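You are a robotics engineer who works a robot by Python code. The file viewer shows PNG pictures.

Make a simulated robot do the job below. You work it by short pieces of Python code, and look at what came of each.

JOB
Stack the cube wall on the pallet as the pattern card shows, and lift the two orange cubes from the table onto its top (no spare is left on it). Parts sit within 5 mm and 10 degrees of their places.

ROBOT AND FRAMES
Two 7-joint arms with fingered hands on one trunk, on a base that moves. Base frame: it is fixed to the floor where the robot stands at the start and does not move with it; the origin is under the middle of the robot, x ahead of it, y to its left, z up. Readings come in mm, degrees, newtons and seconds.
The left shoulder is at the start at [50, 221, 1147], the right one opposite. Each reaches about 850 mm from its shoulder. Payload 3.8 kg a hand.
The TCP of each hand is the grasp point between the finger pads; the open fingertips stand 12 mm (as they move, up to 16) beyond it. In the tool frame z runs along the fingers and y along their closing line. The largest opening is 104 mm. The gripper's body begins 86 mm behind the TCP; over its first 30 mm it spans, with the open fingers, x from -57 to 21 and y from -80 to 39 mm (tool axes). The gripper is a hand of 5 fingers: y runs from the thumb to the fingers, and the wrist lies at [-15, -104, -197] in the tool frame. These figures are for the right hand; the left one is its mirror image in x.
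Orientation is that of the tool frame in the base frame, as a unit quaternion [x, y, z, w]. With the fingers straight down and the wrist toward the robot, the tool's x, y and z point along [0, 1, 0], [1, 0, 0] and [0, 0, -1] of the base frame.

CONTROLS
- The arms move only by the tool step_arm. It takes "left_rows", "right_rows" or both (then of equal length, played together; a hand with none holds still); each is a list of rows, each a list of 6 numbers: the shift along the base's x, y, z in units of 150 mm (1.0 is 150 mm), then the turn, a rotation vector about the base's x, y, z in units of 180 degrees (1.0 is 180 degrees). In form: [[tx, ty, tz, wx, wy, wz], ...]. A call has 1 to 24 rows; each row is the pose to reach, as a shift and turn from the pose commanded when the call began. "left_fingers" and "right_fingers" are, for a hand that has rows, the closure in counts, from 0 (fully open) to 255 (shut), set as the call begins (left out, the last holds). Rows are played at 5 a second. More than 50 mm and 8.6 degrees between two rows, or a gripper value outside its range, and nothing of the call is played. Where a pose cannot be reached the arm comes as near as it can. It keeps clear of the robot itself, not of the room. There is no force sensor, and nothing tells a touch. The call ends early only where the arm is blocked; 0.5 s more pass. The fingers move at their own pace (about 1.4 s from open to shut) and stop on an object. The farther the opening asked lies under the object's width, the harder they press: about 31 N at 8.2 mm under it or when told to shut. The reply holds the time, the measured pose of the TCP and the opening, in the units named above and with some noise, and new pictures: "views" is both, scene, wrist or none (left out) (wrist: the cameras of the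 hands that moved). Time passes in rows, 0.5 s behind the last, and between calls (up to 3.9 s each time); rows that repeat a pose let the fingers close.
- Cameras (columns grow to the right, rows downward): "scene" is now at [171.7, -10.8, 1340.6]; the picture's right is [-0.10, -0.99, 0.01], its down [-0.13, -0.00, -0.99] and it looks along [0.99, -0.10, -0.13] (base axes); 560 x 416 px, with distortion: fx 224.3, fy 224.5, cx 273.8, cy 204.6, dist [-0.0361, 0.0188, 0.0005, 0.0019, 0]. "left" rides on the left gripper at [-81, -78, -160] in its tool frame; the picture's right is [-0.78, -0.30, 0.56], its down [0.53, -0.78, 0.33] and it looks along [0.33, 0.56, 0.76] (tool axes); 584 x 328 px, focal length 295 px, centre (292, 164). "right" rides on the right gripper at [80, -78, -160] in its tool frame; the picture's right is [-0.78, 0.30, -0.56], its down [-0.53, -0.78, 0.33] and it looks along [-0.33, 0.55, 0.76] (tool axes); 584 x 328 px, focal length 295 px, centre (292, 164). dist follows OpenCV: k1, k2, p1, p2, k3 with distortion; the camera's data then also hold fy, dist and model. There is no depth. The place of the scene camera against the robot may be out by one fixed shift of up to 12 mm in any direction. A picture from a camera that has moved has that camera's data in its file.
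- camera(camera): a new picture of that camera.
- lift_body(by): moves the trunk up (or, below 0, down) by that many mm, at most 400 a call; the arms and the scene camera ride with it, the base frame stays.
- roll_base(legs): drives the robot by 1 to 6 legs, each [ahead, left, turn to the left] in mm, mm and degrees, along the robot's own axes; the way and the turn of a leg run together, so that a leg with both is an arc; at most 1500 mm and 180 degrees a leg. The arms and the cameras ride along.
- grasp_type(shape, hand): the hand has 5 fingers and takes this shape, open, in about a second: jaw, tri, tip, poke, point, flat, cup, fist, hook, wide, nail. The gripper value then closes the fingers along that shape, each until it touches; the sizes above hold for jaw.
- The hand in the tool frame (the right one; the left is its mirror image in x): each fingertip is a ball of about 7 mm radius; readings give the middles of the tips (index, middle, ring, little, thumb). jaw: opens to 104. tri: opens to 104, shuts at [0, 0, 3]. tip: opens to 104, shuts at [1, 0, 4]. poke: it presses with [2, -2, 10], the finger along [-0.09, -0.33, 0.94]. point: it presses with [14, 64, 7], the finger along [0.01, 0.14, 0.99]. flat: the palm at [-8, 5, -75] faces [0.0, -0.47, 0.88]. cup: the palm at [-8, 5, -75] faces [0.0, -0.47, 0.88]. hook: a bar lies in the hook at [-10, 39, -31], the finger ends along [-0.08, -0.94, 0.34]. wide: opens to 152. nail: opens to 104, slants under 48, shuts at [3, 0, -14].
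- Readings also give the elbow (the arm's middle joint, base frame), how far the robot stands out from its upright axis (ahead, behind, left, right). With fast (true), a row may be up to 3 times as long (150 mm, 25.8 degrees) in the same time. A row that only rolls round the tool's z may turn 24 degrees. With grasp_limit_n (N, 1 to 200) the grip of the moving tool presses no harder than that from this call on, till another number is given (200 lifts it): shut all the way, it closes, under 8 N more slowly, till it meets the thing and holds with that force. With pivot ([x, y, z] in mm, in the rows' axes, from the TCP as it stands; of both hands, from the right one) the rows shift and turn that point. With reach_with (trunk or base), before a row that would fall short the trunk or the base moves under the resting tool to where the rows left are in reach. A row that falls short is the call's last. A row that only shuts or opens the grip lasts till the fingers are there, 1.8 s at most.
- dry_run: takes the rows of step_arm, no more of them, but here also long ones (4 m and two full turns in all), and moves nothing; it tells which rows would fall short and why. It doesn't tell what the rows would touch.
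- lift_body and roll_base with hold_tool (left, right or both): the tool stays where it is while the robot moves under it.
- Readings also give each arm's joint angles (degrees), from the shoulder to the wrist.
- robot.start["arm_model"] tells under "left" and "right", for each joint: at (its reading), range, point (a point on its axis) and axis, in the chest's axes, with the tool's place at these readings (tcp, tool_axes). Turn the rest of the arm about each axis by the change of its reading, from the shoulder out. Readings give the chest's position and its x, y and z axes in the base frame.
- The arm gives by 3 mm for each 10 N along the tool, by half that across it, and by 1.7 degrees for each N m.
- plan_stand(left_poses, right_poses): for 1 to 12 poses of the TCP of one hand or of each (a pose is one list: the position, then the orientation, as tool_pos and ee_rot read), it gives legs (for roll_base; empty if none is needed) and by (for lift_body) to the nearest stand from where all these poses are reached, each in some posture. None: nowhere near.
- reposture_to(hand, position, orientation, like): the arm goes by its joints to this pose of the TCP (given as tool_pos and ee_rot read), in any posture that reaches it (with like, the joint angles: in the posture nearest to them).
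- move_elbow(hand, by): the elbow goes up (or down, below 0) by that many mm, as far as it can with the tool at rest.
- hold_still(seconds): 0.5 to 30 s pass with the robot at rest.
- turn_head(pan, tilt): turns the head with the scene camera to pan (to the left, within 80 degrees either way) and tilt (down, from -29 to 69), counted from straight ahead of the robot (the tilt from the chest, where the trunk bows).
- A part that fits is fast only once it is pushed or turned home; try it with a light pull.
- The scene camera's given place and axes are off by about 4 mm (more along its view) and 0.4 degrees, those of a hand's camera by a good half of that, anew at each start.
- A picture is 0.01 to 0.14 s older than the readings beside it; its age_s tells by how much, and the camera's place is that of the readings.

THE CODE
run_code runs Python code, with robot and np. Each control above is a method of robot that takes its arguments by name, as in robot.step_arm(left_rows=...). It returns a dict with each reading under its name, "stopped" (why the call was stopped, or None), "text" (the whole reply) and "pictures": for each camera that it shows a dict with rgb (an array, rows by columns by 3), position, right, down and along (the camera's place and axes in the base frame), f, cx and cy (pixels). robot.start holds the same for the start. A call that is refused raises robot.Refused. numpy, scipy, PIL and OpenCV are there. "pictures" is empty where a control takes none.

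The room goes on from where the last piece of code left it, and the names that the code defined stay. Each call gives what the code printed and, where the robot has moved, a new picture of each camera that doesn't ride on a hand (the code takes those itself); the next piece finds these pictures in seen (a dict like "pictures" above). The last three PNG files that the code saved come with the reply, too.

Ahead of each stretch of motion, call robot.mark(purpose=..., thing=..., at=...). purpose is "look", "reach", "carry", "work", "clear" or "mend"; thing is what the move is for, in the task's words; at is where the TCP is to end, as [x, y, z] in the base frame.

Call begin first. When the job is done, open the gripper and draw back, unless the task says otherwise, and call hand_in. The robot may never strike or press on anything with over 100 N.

Request:
begin()

```text
The code runs in /workdir/runs/start0.
clock: 0.0
left_tool_pos: [587.5, 101.4, 1020.8]
left_ee_rot: [0.707, 0.707, 0.0, -0.001]
left_finger_gap: 103.6
left_shape: jaw
left_fingertips: [[-6.2, 57.8, 3.1], [11.0, 58.4, 3.7], [28.3, 60.1, 0.0], [43.5, 57.0, -18.3], [-0.2, -59.5, 1.7]]
left_joint angles: [59.1, 7.8, -23.6, 98.3, 13.2, -107.9, 25.7]
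left_elbow: [291.7, 249.5, 982.7]
right_tool_pos: [459.7, -380.4, 1016.7]
right_ee_rot: [0.707, 0.707, 0.001, 0.001]
right_finger_gap: 103.5
right_shape: jaw
right_fingertips: [[5.3, 58.6, 2.7], [-11.1, 58.4, 4.6], [-27.9, 59.1, -0.1], [-42.7, 56.8, -18.8], [-0.5, -58.8, 1.9]]
right_joint angles: [30.5, 109.4, -19.5, 121.3, 89.4, -50.9, 30.7]
right_elbow: [42.6, -500.2, 1237.4]
trunk travel left (down, up): [-225.0, 231.0]
robot x, y, heading: [-0.2, -0.6, -0.1]
stands out: [664.0, 316.0, 313.0, 573.0]
chest position: [12.0, 0.1, 1152.0]
chest axes: [[0.99, 0.0, -0.1411], [0.0, 1.0, 0.0001], [0.1411, -0.0001, 0.99]]
head pan, tilt: [-5.9, -0.7]
at 0 s; pictures: scene
```

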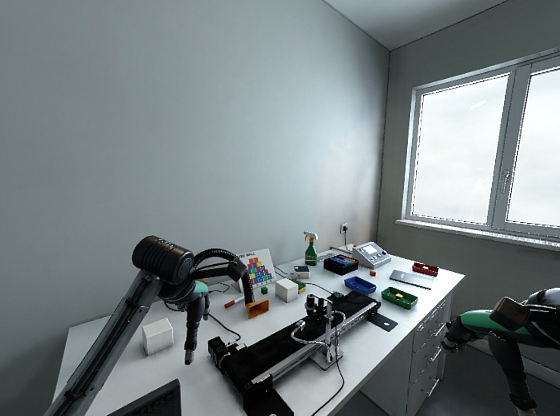

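```python
import json
from PIL import Image
s=robot.start
print(s.keys())
for k,v in s.items():
    if k not in('pictures','text'): print(k,v)
print({k:v for k,v in s['pictures']['scene'].items() if k!='rgb'})
im=Image.fromarray(s['pictures']['scene']['rgb'])
im.crop((130,200,480,416)).resize((1400,864),Image.LANCZOS).save('a.png')
```

```text
dict_keys(['stopped', 'text', 'clock', 'left_tool_pos', 'left_ee_rot', 'left_finger_gap', 'left_shape', 'left_fingertips', 'left_joint angles', 'left_elbow', 'right_tool_pos', 'right_ee_rot', 'right_finger_gap', 'right_shape', 'right_fingertips', 'right_joint angles', 'right_elbow', 'trunk travel left (down, up)', 'robot x, y, heading', 'stands out', 'chest position', 'chest axes', 'head pan, tilt', 'pictures', 'arm_model'])
stopped None
clock 0.0
left_tool_pos [587.5, 101.4, 1020.8]
left_ee_rot [0.707, 0.707, 0.0, -0.001]
left_finger_gap 103.6
left_shape jaw
left_fingertips [[-6.2, 57.8, 3.1], [11.0, 58.4, 3.7], [28.3, 60.1, 0.0], [43.5, 57.0, -18.3], [-0.2, -59.5, 1.7]]
left_joint angles [59.1, 7.8, -23.6, 98.3, 13.2, -107.9, 25.7]
left_elbow [291.7, 249.5, 982.7]
right_tool_pos [459.7, -380.4, 1016.7]
right_ee_rot [0.707, 0.707, 0.001, 0.001]
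right_finger_gap 103.5
right_shape jaw
right_fingertips [[5.3, 58.6, 2.7], [-11.1, 58.4, 4.6], [-27.9, 59.1, -0.1], [-42.7, 56.8, -18.8], [-0.5, -58.8, 1.9]]
right_joint angles [30.5, 109.4, -19.5, 121.3, 89.4, -50.9, 30.7]
right_elbow [42.6, -500.2, 1237.4]
trunk travel left (down, up) [-225.0, 231.0]
robot x, y, heading [-0.2, -0.6, -0.1]
stands out [664.0, 316.0, 313.0, 573.0]
chest position [12.0, 0.1, 1152.0]
chest axes [[0.99, 0.0, -0.1411], [0.0, 1.0, 0.0001], [0.1411, -0.0001, 0.99]]
head pan, tilt [-5.9, -0.7]
arm_model {'left': {'at': [59.09, 7.84, -23.59, 98.34, 13.24, -107.85, 25.66], 'range': [[-66.0, 170.0], [-23.0, 147.0], [-147.0, 147.0], [2.0, 144.0], [-164.0, 164.0], [-115.0, 115.0], [-172.0, 172.0]], 'point': [[39.7, 152.2, 0.2], [39.7, 221.2, 0.2], [114.2, 233.1, -44.4], [303.2, 249.3, -125.9], [371.1, 208.3, -51.0], [457.8, 116.5, 132.8], [496.7, 116.5, 94.0]], 'axis': [[0.0, -1.0, 0.0001], [0.5135, 0.0001, 0.8581], [-0.8501, -0.1363, 0.5087], [-0.0983, -0.9079, -0.4075], [-0.3886, 0.4119, -0.8242], [-0.3055, -0.9015, -0.3065], [-0.7083, 0.0, 0.7059]], 'slides': [False, False, False, False, False, False, False], 'tcp': [589.0, 101.4, -47.8], 'tool_axes': [[-0.0002, 1.0, -0.0002], [0.99, 0.0002, 0.1408], [0.1408, -0.0001, -0.99]]}, 'right': {'at': [30.45, 109.4, -19.45, 121.33, 89.4, -50.87, 30.73], 'range': [[-66.0, 170.0], [-23.0, 147.0], [-147.0, 147.0], [2.0, 144.0], [-164.0, 164.0], [-115.0, 115.0], [-172.0, 172.0]], 'point': [[39.7, -152.0, 0.2], [39.7, -221.0, 0.2], [24.9, -303.6, 25.3], [19.3, -499.7, 90.0], [126.3, -483.7, 103.4], [331.0, -395.4, 109.7], [370.0, -395.4, 70.9]], 'axis': [[0.0, -1.0, 0.0001], [-0.8619, 0.0, -0.5071], [-0.1685, -0.9432, 0.2864], [-0.1639, 0.3133, 0.9354], [0.9179, 0.3959, 0.0282], [0.3598, -0.8599, 0.3623], [0.7093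, -0.0002, -0.7049]], 'slides': [False, False, False, False, False, False, False], 'tcp': [462.4, -380.4, -70.7], 'tool_axes': [[0.0005, 1.0, 0.0002], [0.9898, -0.0006, 0.1422], [0.1422, 0.0002, -0.9898]]}}
{'position': array([ 171.7,  -10.8, 1340.6]), 'right': array([-0.1026, -0.9946,  0.0145]), 'down': array([-0.1297, -0.0011, -0.9916]), 'along': array([ 0.9862, -0.1036, -0.1289]), 'f': 224.3, 'cx': 273.8, 'cy': 204.6, 'fy': 224.5, 'dist': array([-0.0361,  0.0188,  0.0005,  0.0019,  0.    ]), 'model': 'radial', 'age_s': 0.04}
at 0 s; pictures: a.png
```

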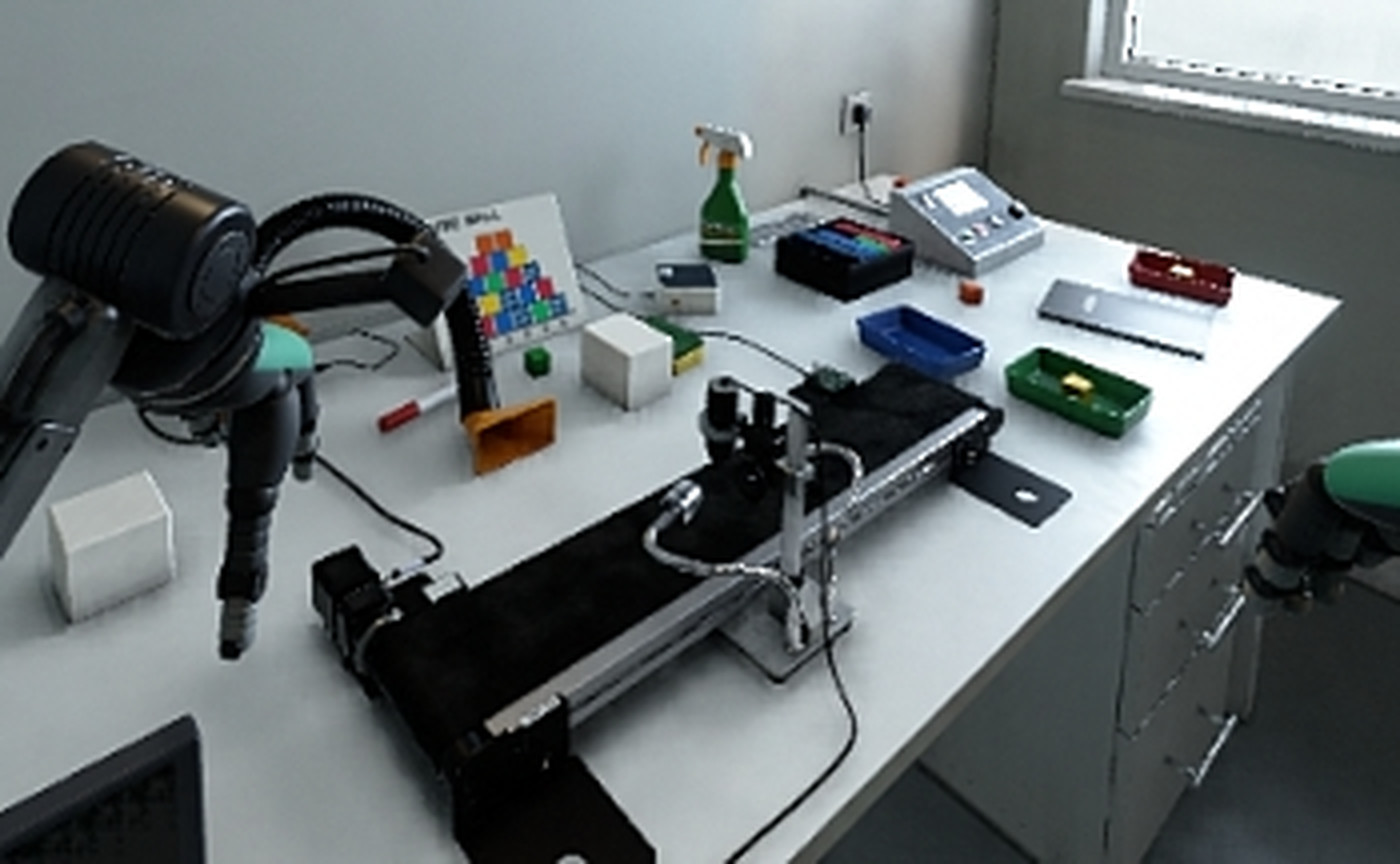

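```python
import cv2
def save(p,name,scale=2,crop=None):
    im=Image.fromarray(p['rgb'])
    if crop: im=im.crop(crop)
    im.resize((int(im.width*scale),int(im.height*scale)),Image.LANCZOS).save(name)
pl=robot.camera(camera='left')['pictures']['left']
pr=robot.camera(camera='right')['pictures']['right']
save(pl,'l.png');save(pr,'r.png')
robot.mark(purpose='look',thing='table with pallet and cubes',at=[587,101,1021])
r=robot.turn_head(pan=0,tilt=30)
print(r['text'])
p1=r['pictures']['scene'];save(p1,'a.png',2.5)
```

```text
clock: 1.4
left_tool_pos: [587.5, 101.4, 1020.9]
left_ee_rot: [0.707, 0.707, 0.0, -0.001]
left_finger_gap: 103.6
left_shape: jaw
left_fingertips: [[-6.2, 57.8, 3.1], [11.0, 58.4, 3.7], [28.3, 60.1, 0.0], [43.5, 57.0, -18.3], [-0.2, -59.5, 1.7]]
left_joint angles: [59.1, 7.8, -23.6, 98.3, 13.2, -107.9, 25.7]
left_elbow: [291.7, 249.5, 982.7]
right_tool_pos: [459.6, -380.4, 1016.7]
right_ee_rot: [0.707, 0.707, 0.001, 0.001]
right_finger_gap: 103.5
right_shape: jaw
right_fingertips: [[5.3, 58.6, 2.7], [-11.1, 58.4, 4.6], [-27.9, 59.1, -0.1], [-42.7, 56.8, -18.8], [-0.5, -58.8, 1.9]]
right_joint angles: [30.5, 109.4, -19.5, 121.3, 89.4, -50.9, 30.7]
right_elbow: [42.6, -500.2, 1237.4]
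trunk travel left (down, up): [-225.0, 231.0]
robot x, y, heading: [-0.2, -0.6, -0.1]
stands out: [664.0, 316.0, 313.0, 573.0]
chest position: [12.0, 0.1, 1152.0]
chest axes: [[0.99, 0.0, -0.141], [0.0, 1.0, 0.0001], [0.141, -0.0001, 0.99]]
head pan, tilt: [0.0, 30.0]
at 1 s; pictures: scene, l.png, r.png, a.png
```

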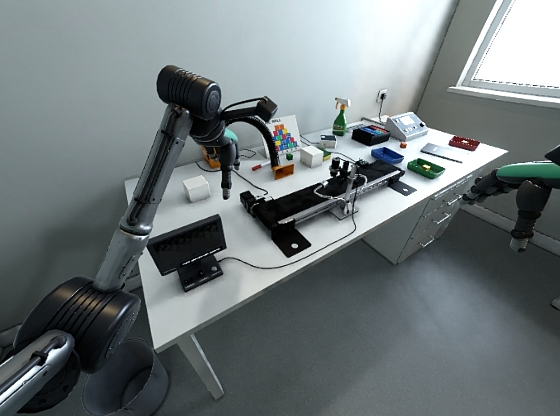

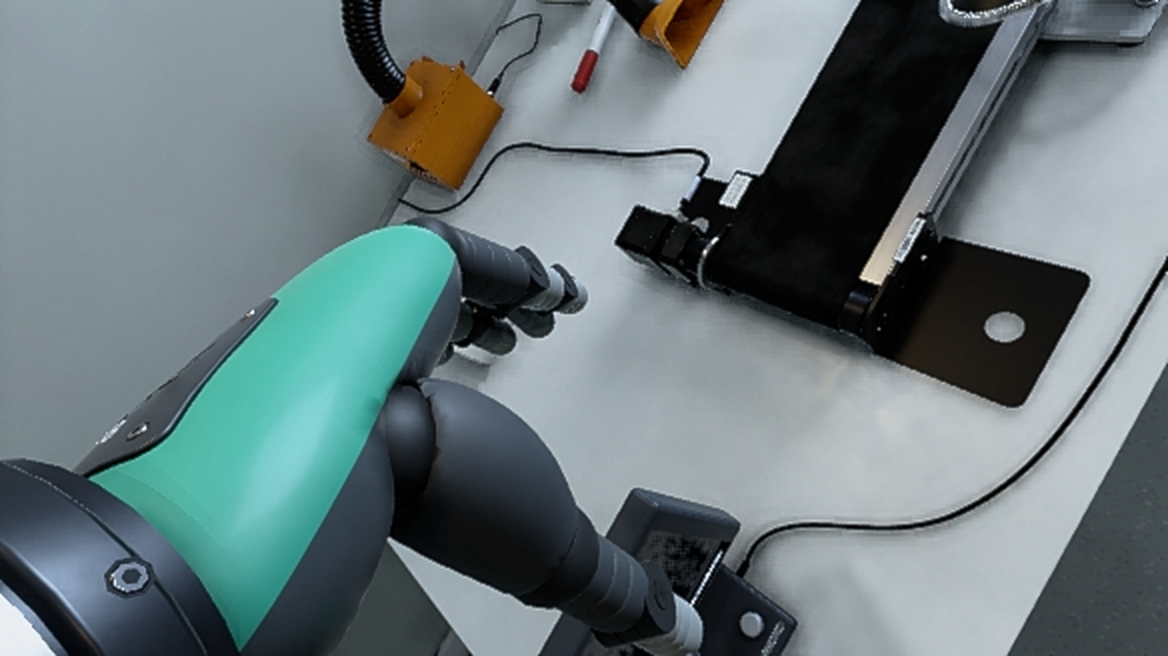

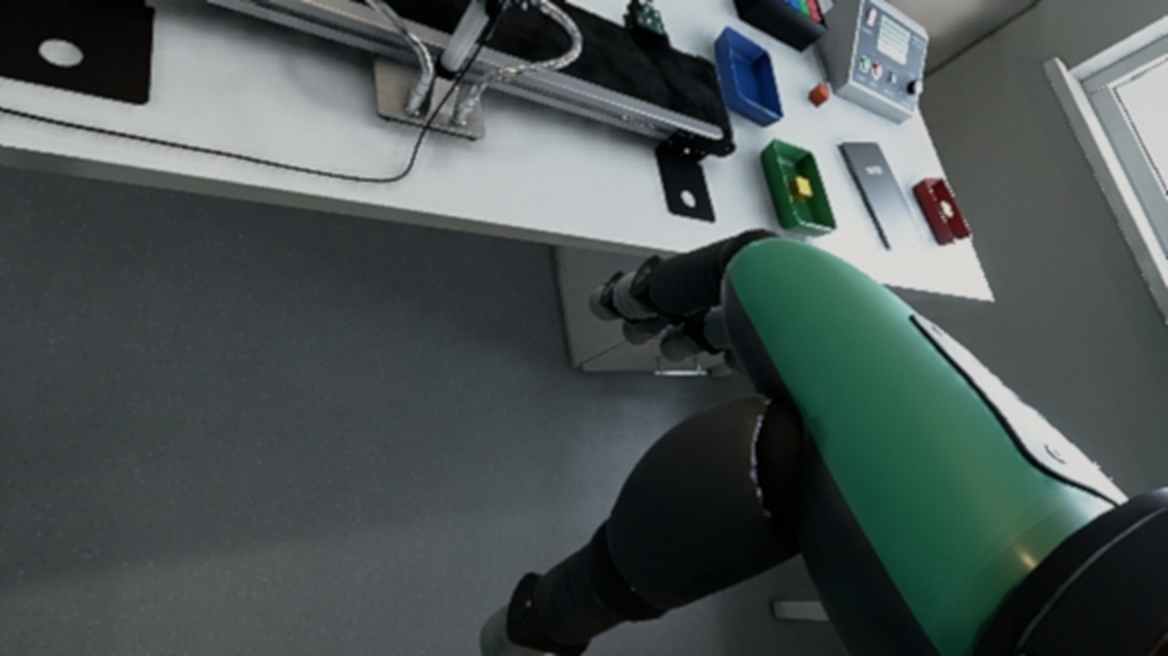

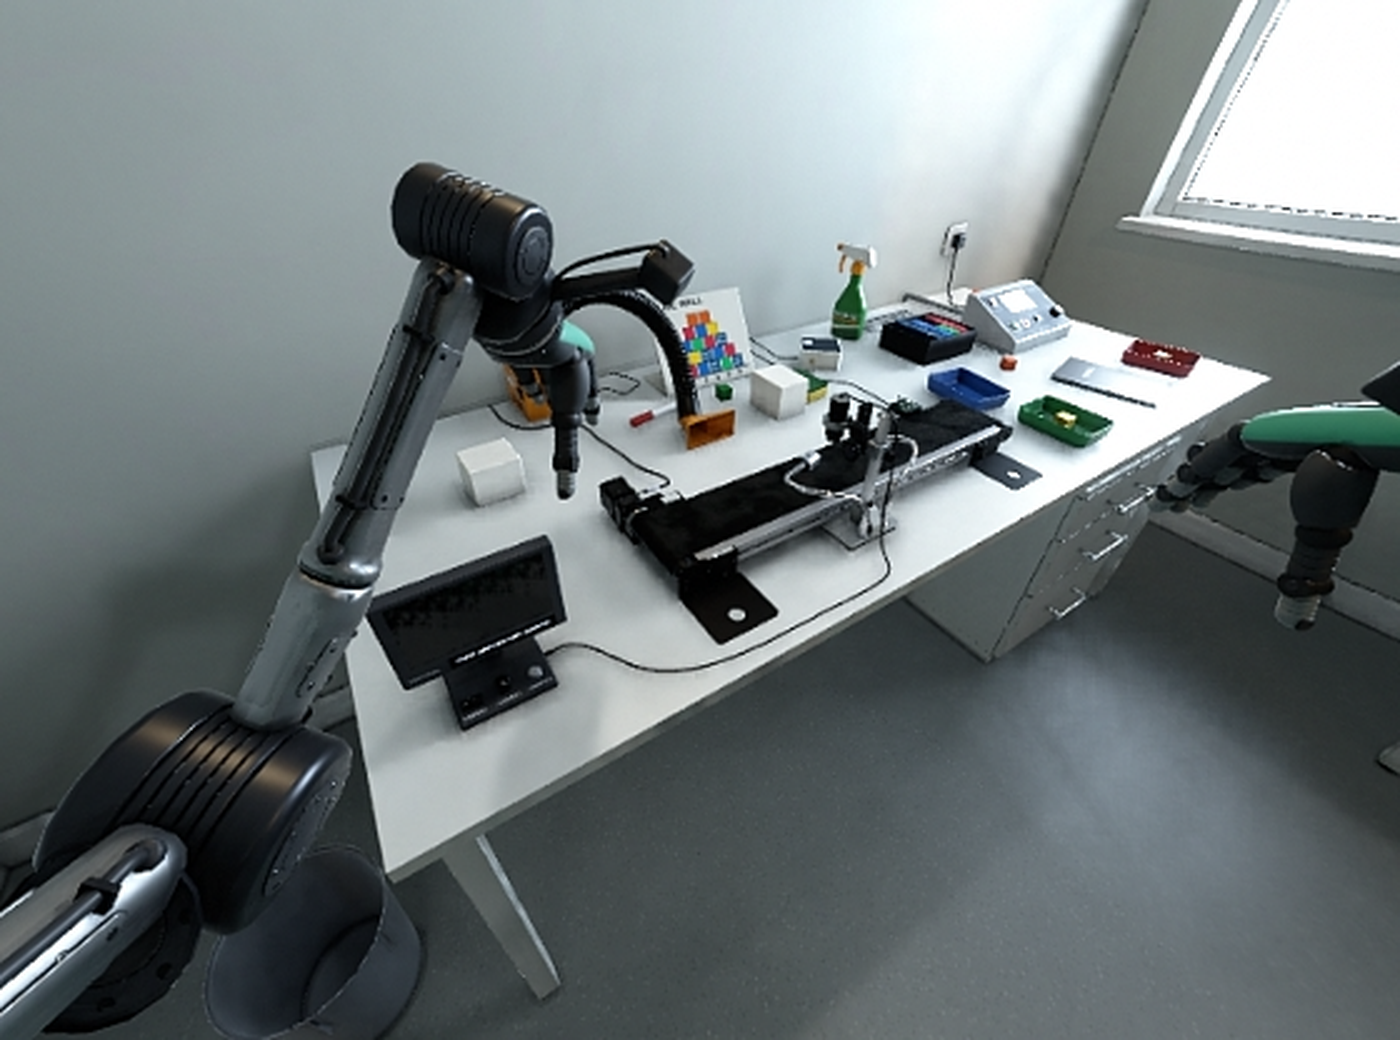

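```python
r=robot.turn_head(pan=-60,tilt=25)
p2=r['pictures']['scene'];save(p2,'a.png',2.5)
save(p1,'b.png',6,(240,90,520,220))
```

```text
at 3 s; pictures: scene, a.png, b.png
```

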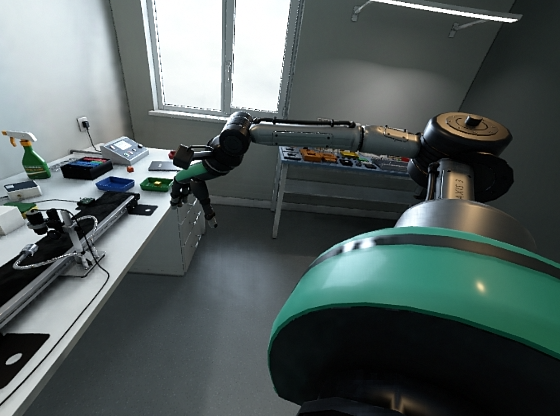

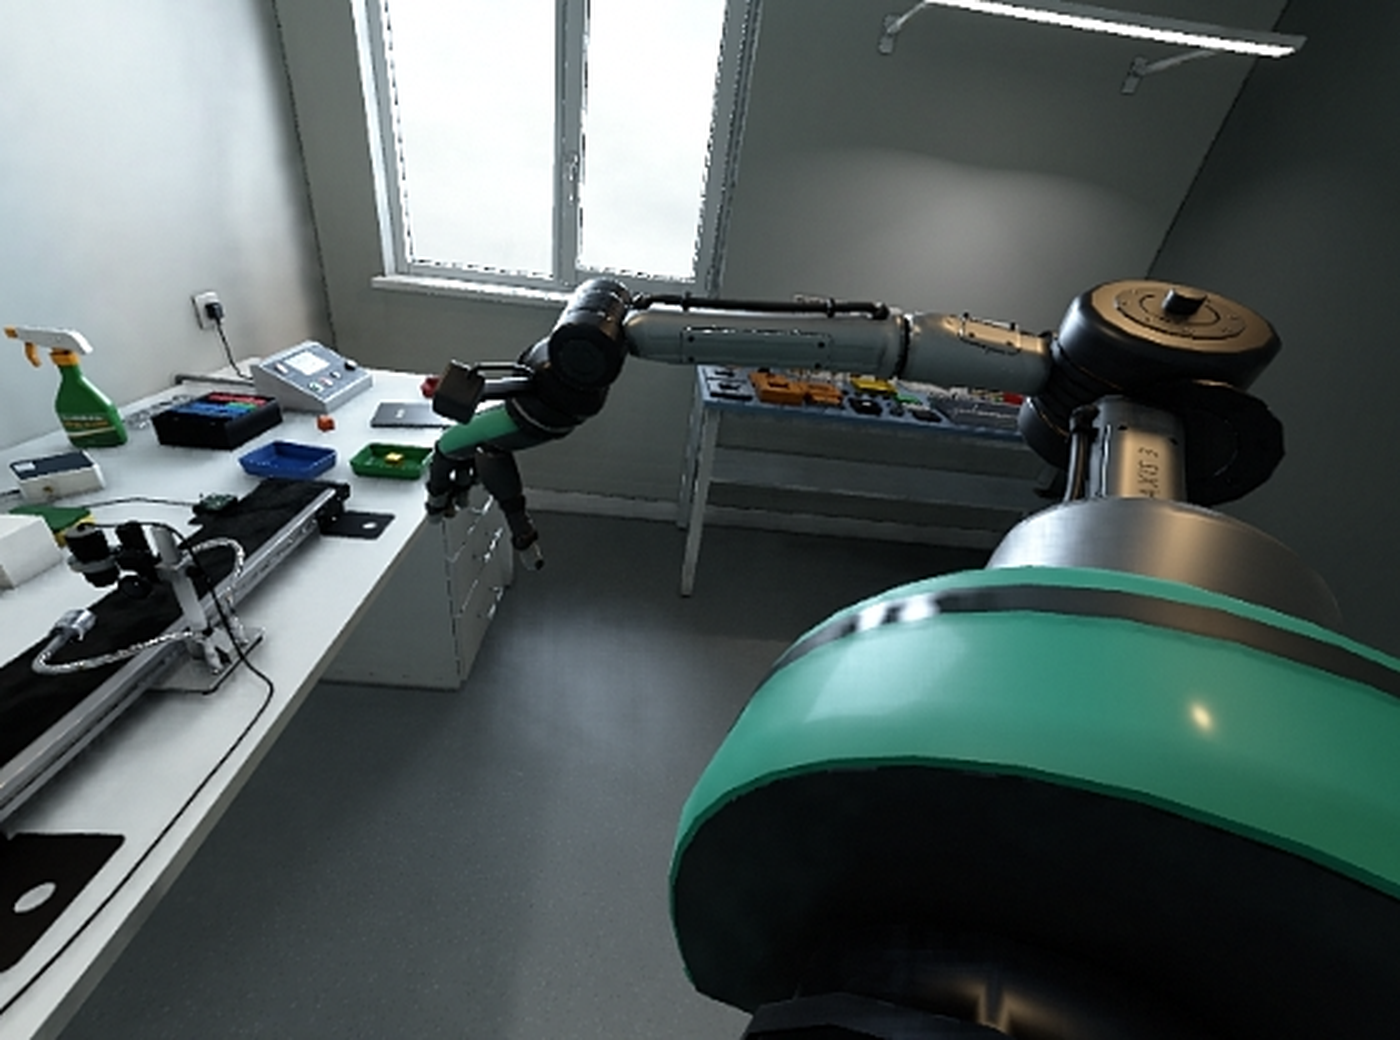

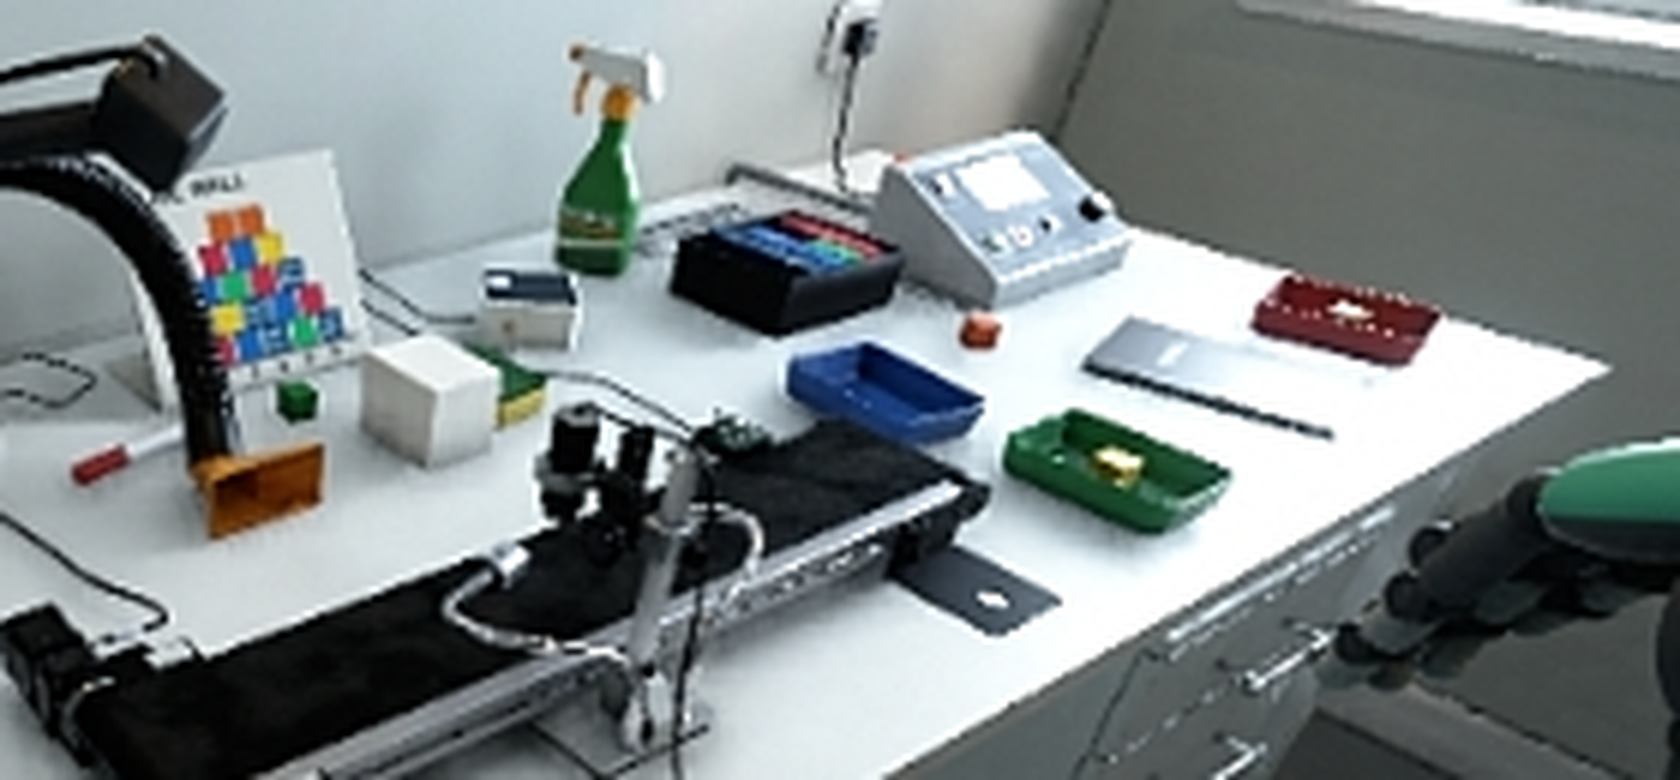

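```python
from scipy.spatial.transform import Rotation as Rot
np.set_printoptions(precision=1,suppress=True,linewidth=150)
def KD(p):
    K=np.array([[p['f'],0,p['cx']],[0,p.get('fy',p['f']),p['cy']],[0,0,1.]])
    return K,np.array(p.get('dist',np.zeros(5)),float)
def Rc(p): return np.array([p['right'],p['down'],p['along']],float)
def ray(p,u,v):
    K,D=KD(p)
    x=cv2.undistortPoints(np.array([[[u,v]]],float),K,D)[0,0]
    d=Rc(p).T@np.array([x[0],x[1],1.]);return np.array(p['position'],float),d/np.linalg.norm(d)
def onz(p,u,v,z):
    o,d=ray(p,u,v);return o+d*(z-o[2])/d[2]
def proj(p,X):
    K,D=KD(p);X=np.atleast_2d(np.array(X,float))
    c=(X-p['position'])@Rc(p).T
    return cv2.projectPoints(c,np.zeros(3),np.zeros(3),K,D)[0][:,0]
def tri(*obs):
    A=np.zeros((3,3));b=np.zeros(3);rs=[]
    for p,u,v in obs:
        o,d=ray(p,u,v);M=np.eye(3)-np.outer(d,d);A+=M;b+=M@o;rs.append((o,M))
    X=np.linalg.solve(A,b);return X,[round(float(np.linalg.norm(M@(X-o))),1) for o,M in rs]
print(tri((p1,736/2.5,614/2.5),(pl,1004/2,327/2),(pr,61/2,52/2)))
print(tri((p1,1013/2.5,475/2.5),(pr,688/2,199/2)))
print(tri((p1,1008/2.5,363/2.5),(pr,820/2,94/2)))
print(tri((p1,1270/2.5,378/2.5),(pr,993/2,300/2)))
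```

```text
(array([642.6, -63. , 743.5]), [2.3, 2.4, 0.1])
(array([ 944.9, -557.3,  750.9]), [0.6, 0.6])
(array([1370.6, -737.5,  769. ]), [0.8, 0.8])
(array([ 1217.3, -1188.3,   802.6]), [2.0, 2.0])
at 3 s; pictures: none, as the robot has not moved
```

```python
ZT=745
for n,(u,v) in dict(cornerNL=(388,878),cornerNR=(1270,378),cornerBL=(312,452),edge1=(900,582),orange=(1008,368),green=(724,398),plate1=(1052,378),plate2=(1155,405),plate3=(1070,359),redbin=(1160,368),greenbin=(1063,432),bluebin=(968,398),blackbox=(925,355),card=(715,385),panel=(1020,345)).items():
    print(n,onz(p1,u/2.5,v/2.5,ZT))
print('cab',onz(p1,990/2.5,660/2.5,0),'leg',onz(p1,545/2.5,995/2.5,0))
print('bench leg',onz(p2,687/2.5,595/2.5,0),onz(p2,682/2.5,528/2.5,0),'cab',onz(p2,460/2.5,688/2.5,0),onz(p2,512/2.5,583/2.5,0),'wall',onz(p2,530/2.5,505/2.5,0),onz(p2,990/2.5,548/2.5,0))
```

```text
cornerNL [341.9 255.8 745. ]
cornerNR [ 1348.4 -1335.4   745. ]
cornerBL [1030.2  686.5  745. ]
edge1 [ 698.5 -290.7  745. ]
orange [1399.9 -759.6  745. ]
green [1240.4  -82.9  745. ]
plate1 [1346.1 -836.1  745. ]
plate2 [1215.6 -985.8  745. ]
plate3 [1455.1 -937.4  745. ]
redbin [ 1404.1 -1123.8   745. ]
greenbin [1101.9 -730.   745. ]
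bluebin [1243.9 -602.   745. ]
blackbox [1474.3 -588.5  745. ]
card [1303.1  -66.6  745. ]
panel [1543.  -856.4  745. ]
cab [1131.3 -852.7    0. ] leg [405.9 250.7   0. ]
bench leg [  825.2 -1650.3     0. ] [ 1090.7 -2065.4     0. ] cab [1127.  -843.1    0. ] [ 1371.7 -1293.8     0. ] wall [ 1730.9 -1764.5     0. ] [ -173.5 -2939.8     0. ]
at 3 s; pictures: none, as the robot has not moved
```

```python
O=np.array([342,256.]);th=np.radians(32.3);A=np.array([np.cos(th),np.sin(th)]);L=np.array([-np.sin(th),np.cos(th)])
def T(X): d=np.array(X[:2])-O;return np.array([d@A,d@L]+list(X[2:]))
def height(p,base,u,v):
    o,d=ray(p,u,v);t=((base[:2]-o[:2])@d[:2])/(d[:2]@d[:2]);return o+t*d
b=onz(p1,868/2.5,528/2.5,ZT);print('post',T(b),T(height(p1,b,886/2.5,412/2.5)))
o,d=ray(p1,838/2.5,395/2.5)
for z in (880,900,920,950,980): print(T(onz(p1,838/2.5,395/2.5,z)))
b=onz(p1,490/2.5,680/2.5,ZT);print('monitor',T(b),T(height(p1,b,470/2.5,565/2.5)))
b=onz(p1,848/2.5,335/2.5,ZT);print('bottle',T(b),T(height(p1,b,855/2.5,243/2.5)))
print('hood',tri((p1,708/2.5,430/2.5),(pl,690/2,20/2)))
print(T(tri((p1,708/2.5,430/2.5),(pl,690/2,20/2))[0]))
save(s['pictures']['scene'],'a.png',16,(225,240,290,300))
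```

```text
post [ 113.  -701.5  745. ] [ 124.9 -692.9  937.4]
[ 273.5 -766.   880. ]
[ 245.8 -734.1  900. ]
[ 218.1 -702.3  920. ]
[ 176.5 -654.5  950. ]
[ 134.9 -606.8  980. ]
monitor [ 151.  -136.6  745. ] [ 149.6 -154.5  916.4]
bottle [  701.6 -1254.5   745. ] [  717.9 -1239.8   969.3]
hood (array([1055.9,  -35.2,  771.5]), [7.5, 7.5])
[ 447.8 -627.6  771.5]
at 3 s; pictures: a.png
```

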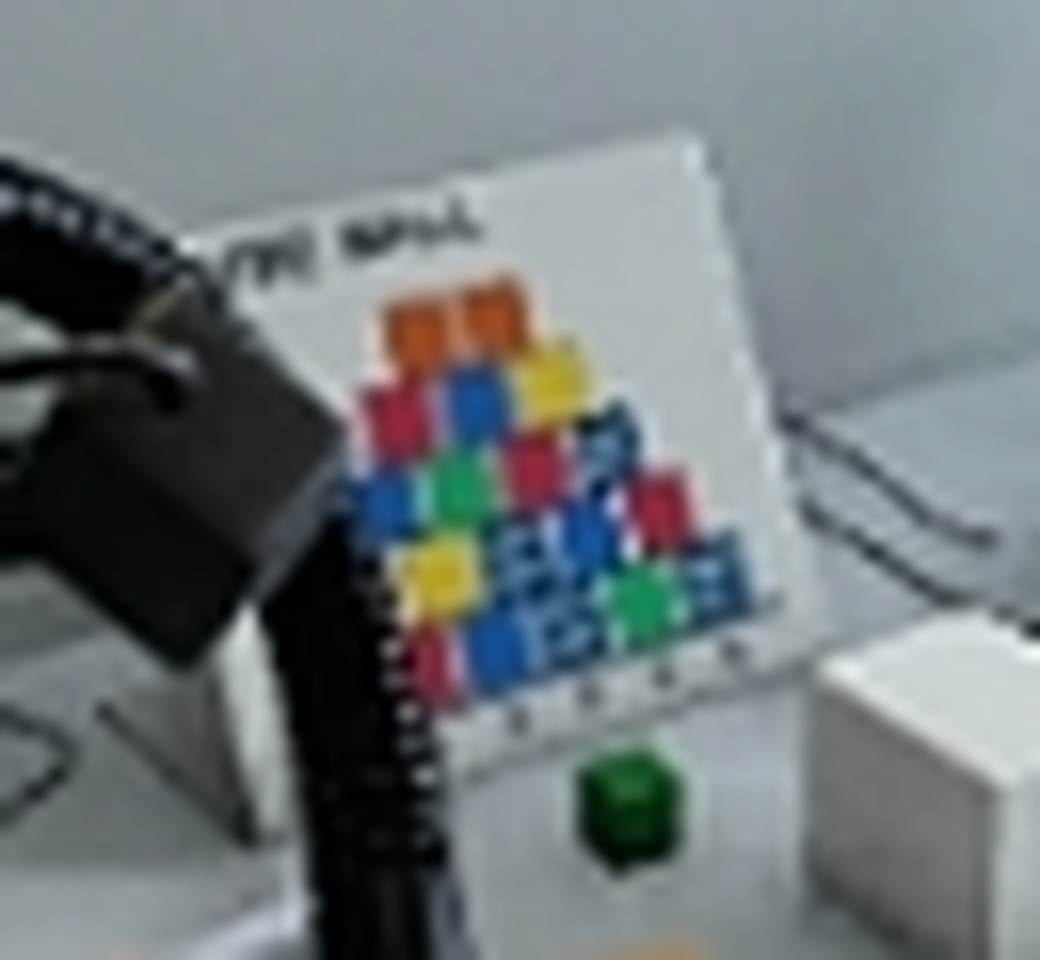

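```python
def B(a,l,z=None):
    q=O+a*A+l*L
    return q if z is None else np.array([q[0],q[1],z])
state=r
def leg_to(xy,hd):
    x,y,h=state['robot x, y, heading'];dh=np.radians(hd-h);m=np.radians(h)+dh/2
    d=np.array(xy)-[x,y];k=np.sinc(dh/2/np.pi)
    v=np.array([[np.cos(m),np.sin(m)],[-np.sin(m),np.cos(m)]])@d/k
    return [float(v[0]),float(v[1]),float(hd-h)]
def brief(r):
    for k in ('stopped','clock','left_tool_pos','left_ee_rot','left_finger_gap','right_tool_pos','right_ee_rot','right_finger_gap','robot x, y, heading','left_joint angles','right_joint angles','left_elbow','right_elbow','chest position'):
        print(k,r.get(k),end=' | ')
    print()
robot.mark(purpose='look',thing='pattern card',at=B(157,-560,1021).tolist())
state=robot.turn_head(pan=-12,tilt=22)
lg=leg_to(B(-430,-660),32.3);print(lg)
state=robot.roll_base(legs=[lg]);brief(state)
print(T(state['robot x, y, heading'][:2]))
p3=state['pictures']['scene'];save(p3,'a.png',2.5)
u,v=proj(p3,B(660,-787,840))[0];save(p3,'b.png',14,(int(u)-40,int(v)-35,int(u)+40,int(v)+35))
pl3=robot.camera(camera='left')['pictures']['left'];save(pl3,'l.png')
```

```text
[173.44719631090788, -610.2192545895233, 32.4]
stopped None | clock 8.7 | left_tool_pos [775.6, -146.8, 1021.2] | left_ee_rot [0.479, 0.878, -0.001, 0.0] | left_finger_gap 103.6 | right_tool_pos [928.8, -621.3, 1015.0] | right_ee_rot [0.48, 0.877, 0.0, 0.0] | right_finger_gap 103.5 | robot x, y, heading [337.0, -548.4, 32.6] | left_joint angles [59.1, 7.8, -23.6, 98.3, 13.3, -107.9, 25.6] | right_joint angles [30.5, 109.4, -19.5, 121.4, 89.5, -50.9, 30.7] | left_elbow [448.4, -182.4, 982.7] | right_elbow [641.5, -944.3, 1236.3] | chest position [345.3, -544.5, 1151.8] | 
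[-434.1 -677.3]
at 9 s; pictures: scene, a.png, b.png, l.png
```

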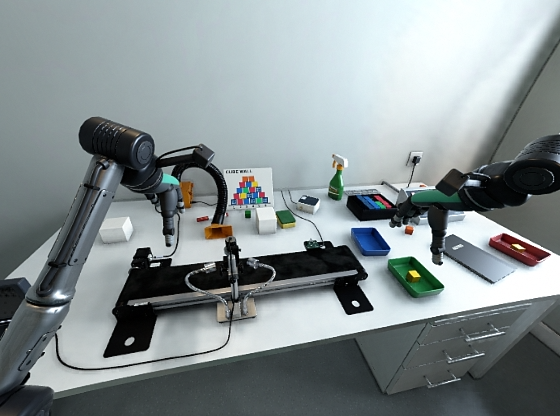

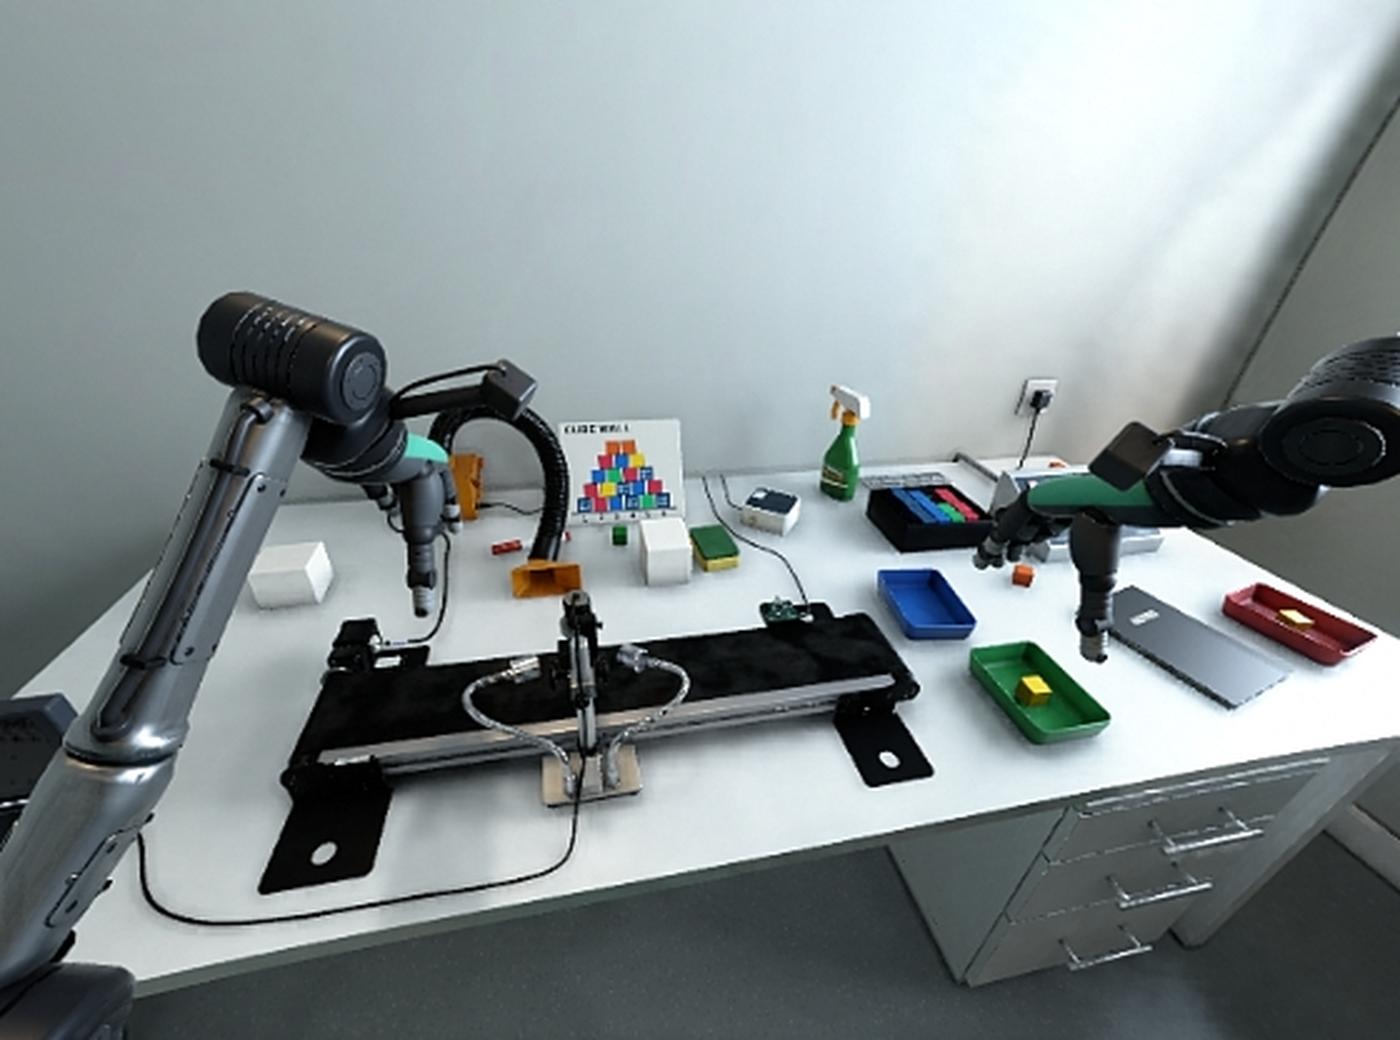

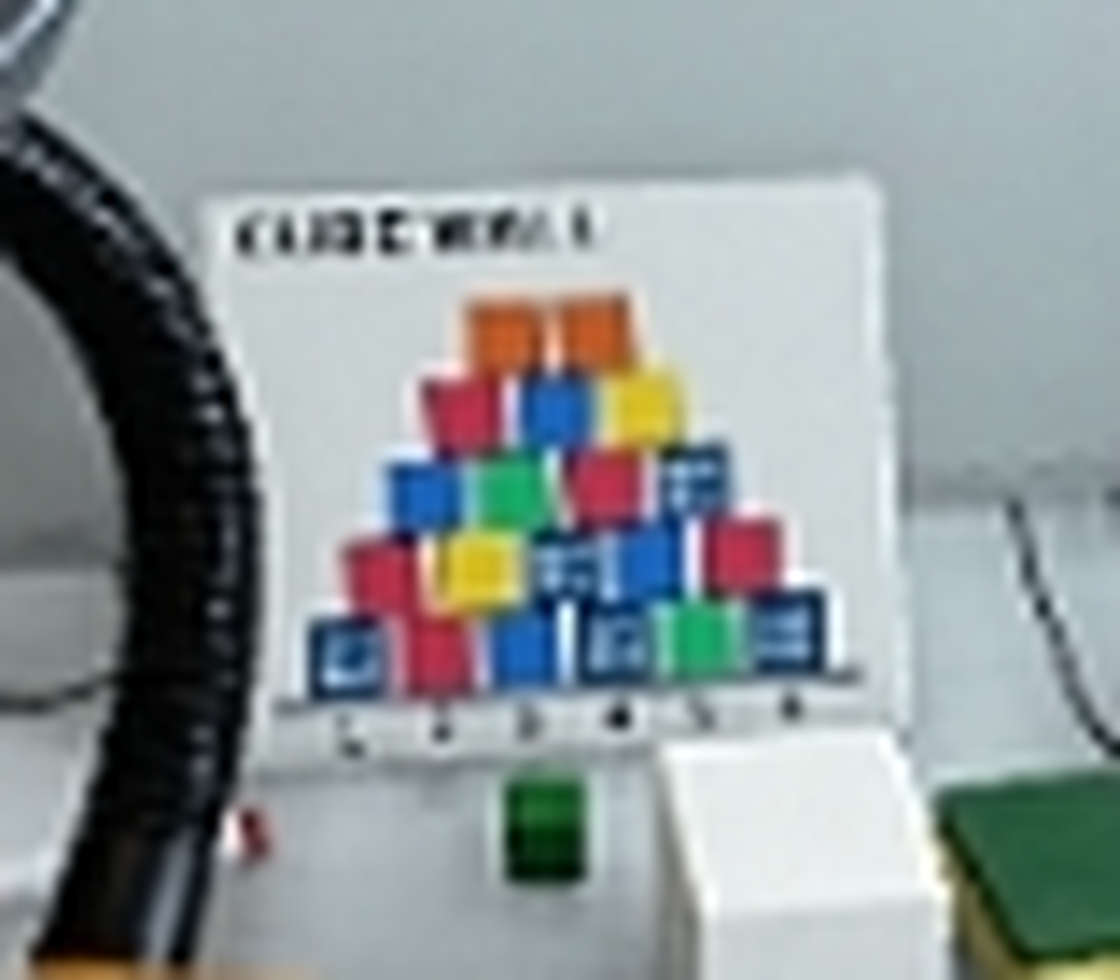

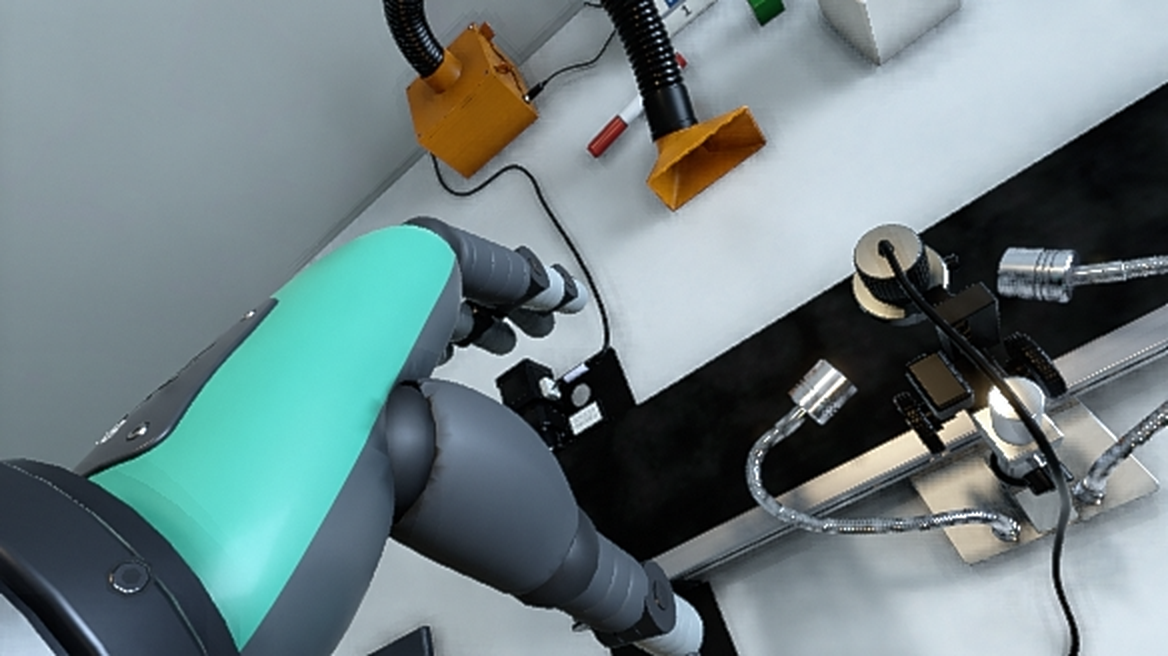

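```python
save(p3,'a.png',6,(320,150,560,310))
pr3=robot.camera(camera='right')['pictures']['right'];save(pr3,'r.png',2.5)
save(p2,'b.png',8,(265,120,425,200))
```

```text
at 9 s; pictures: a.png, r.png, b.png
```

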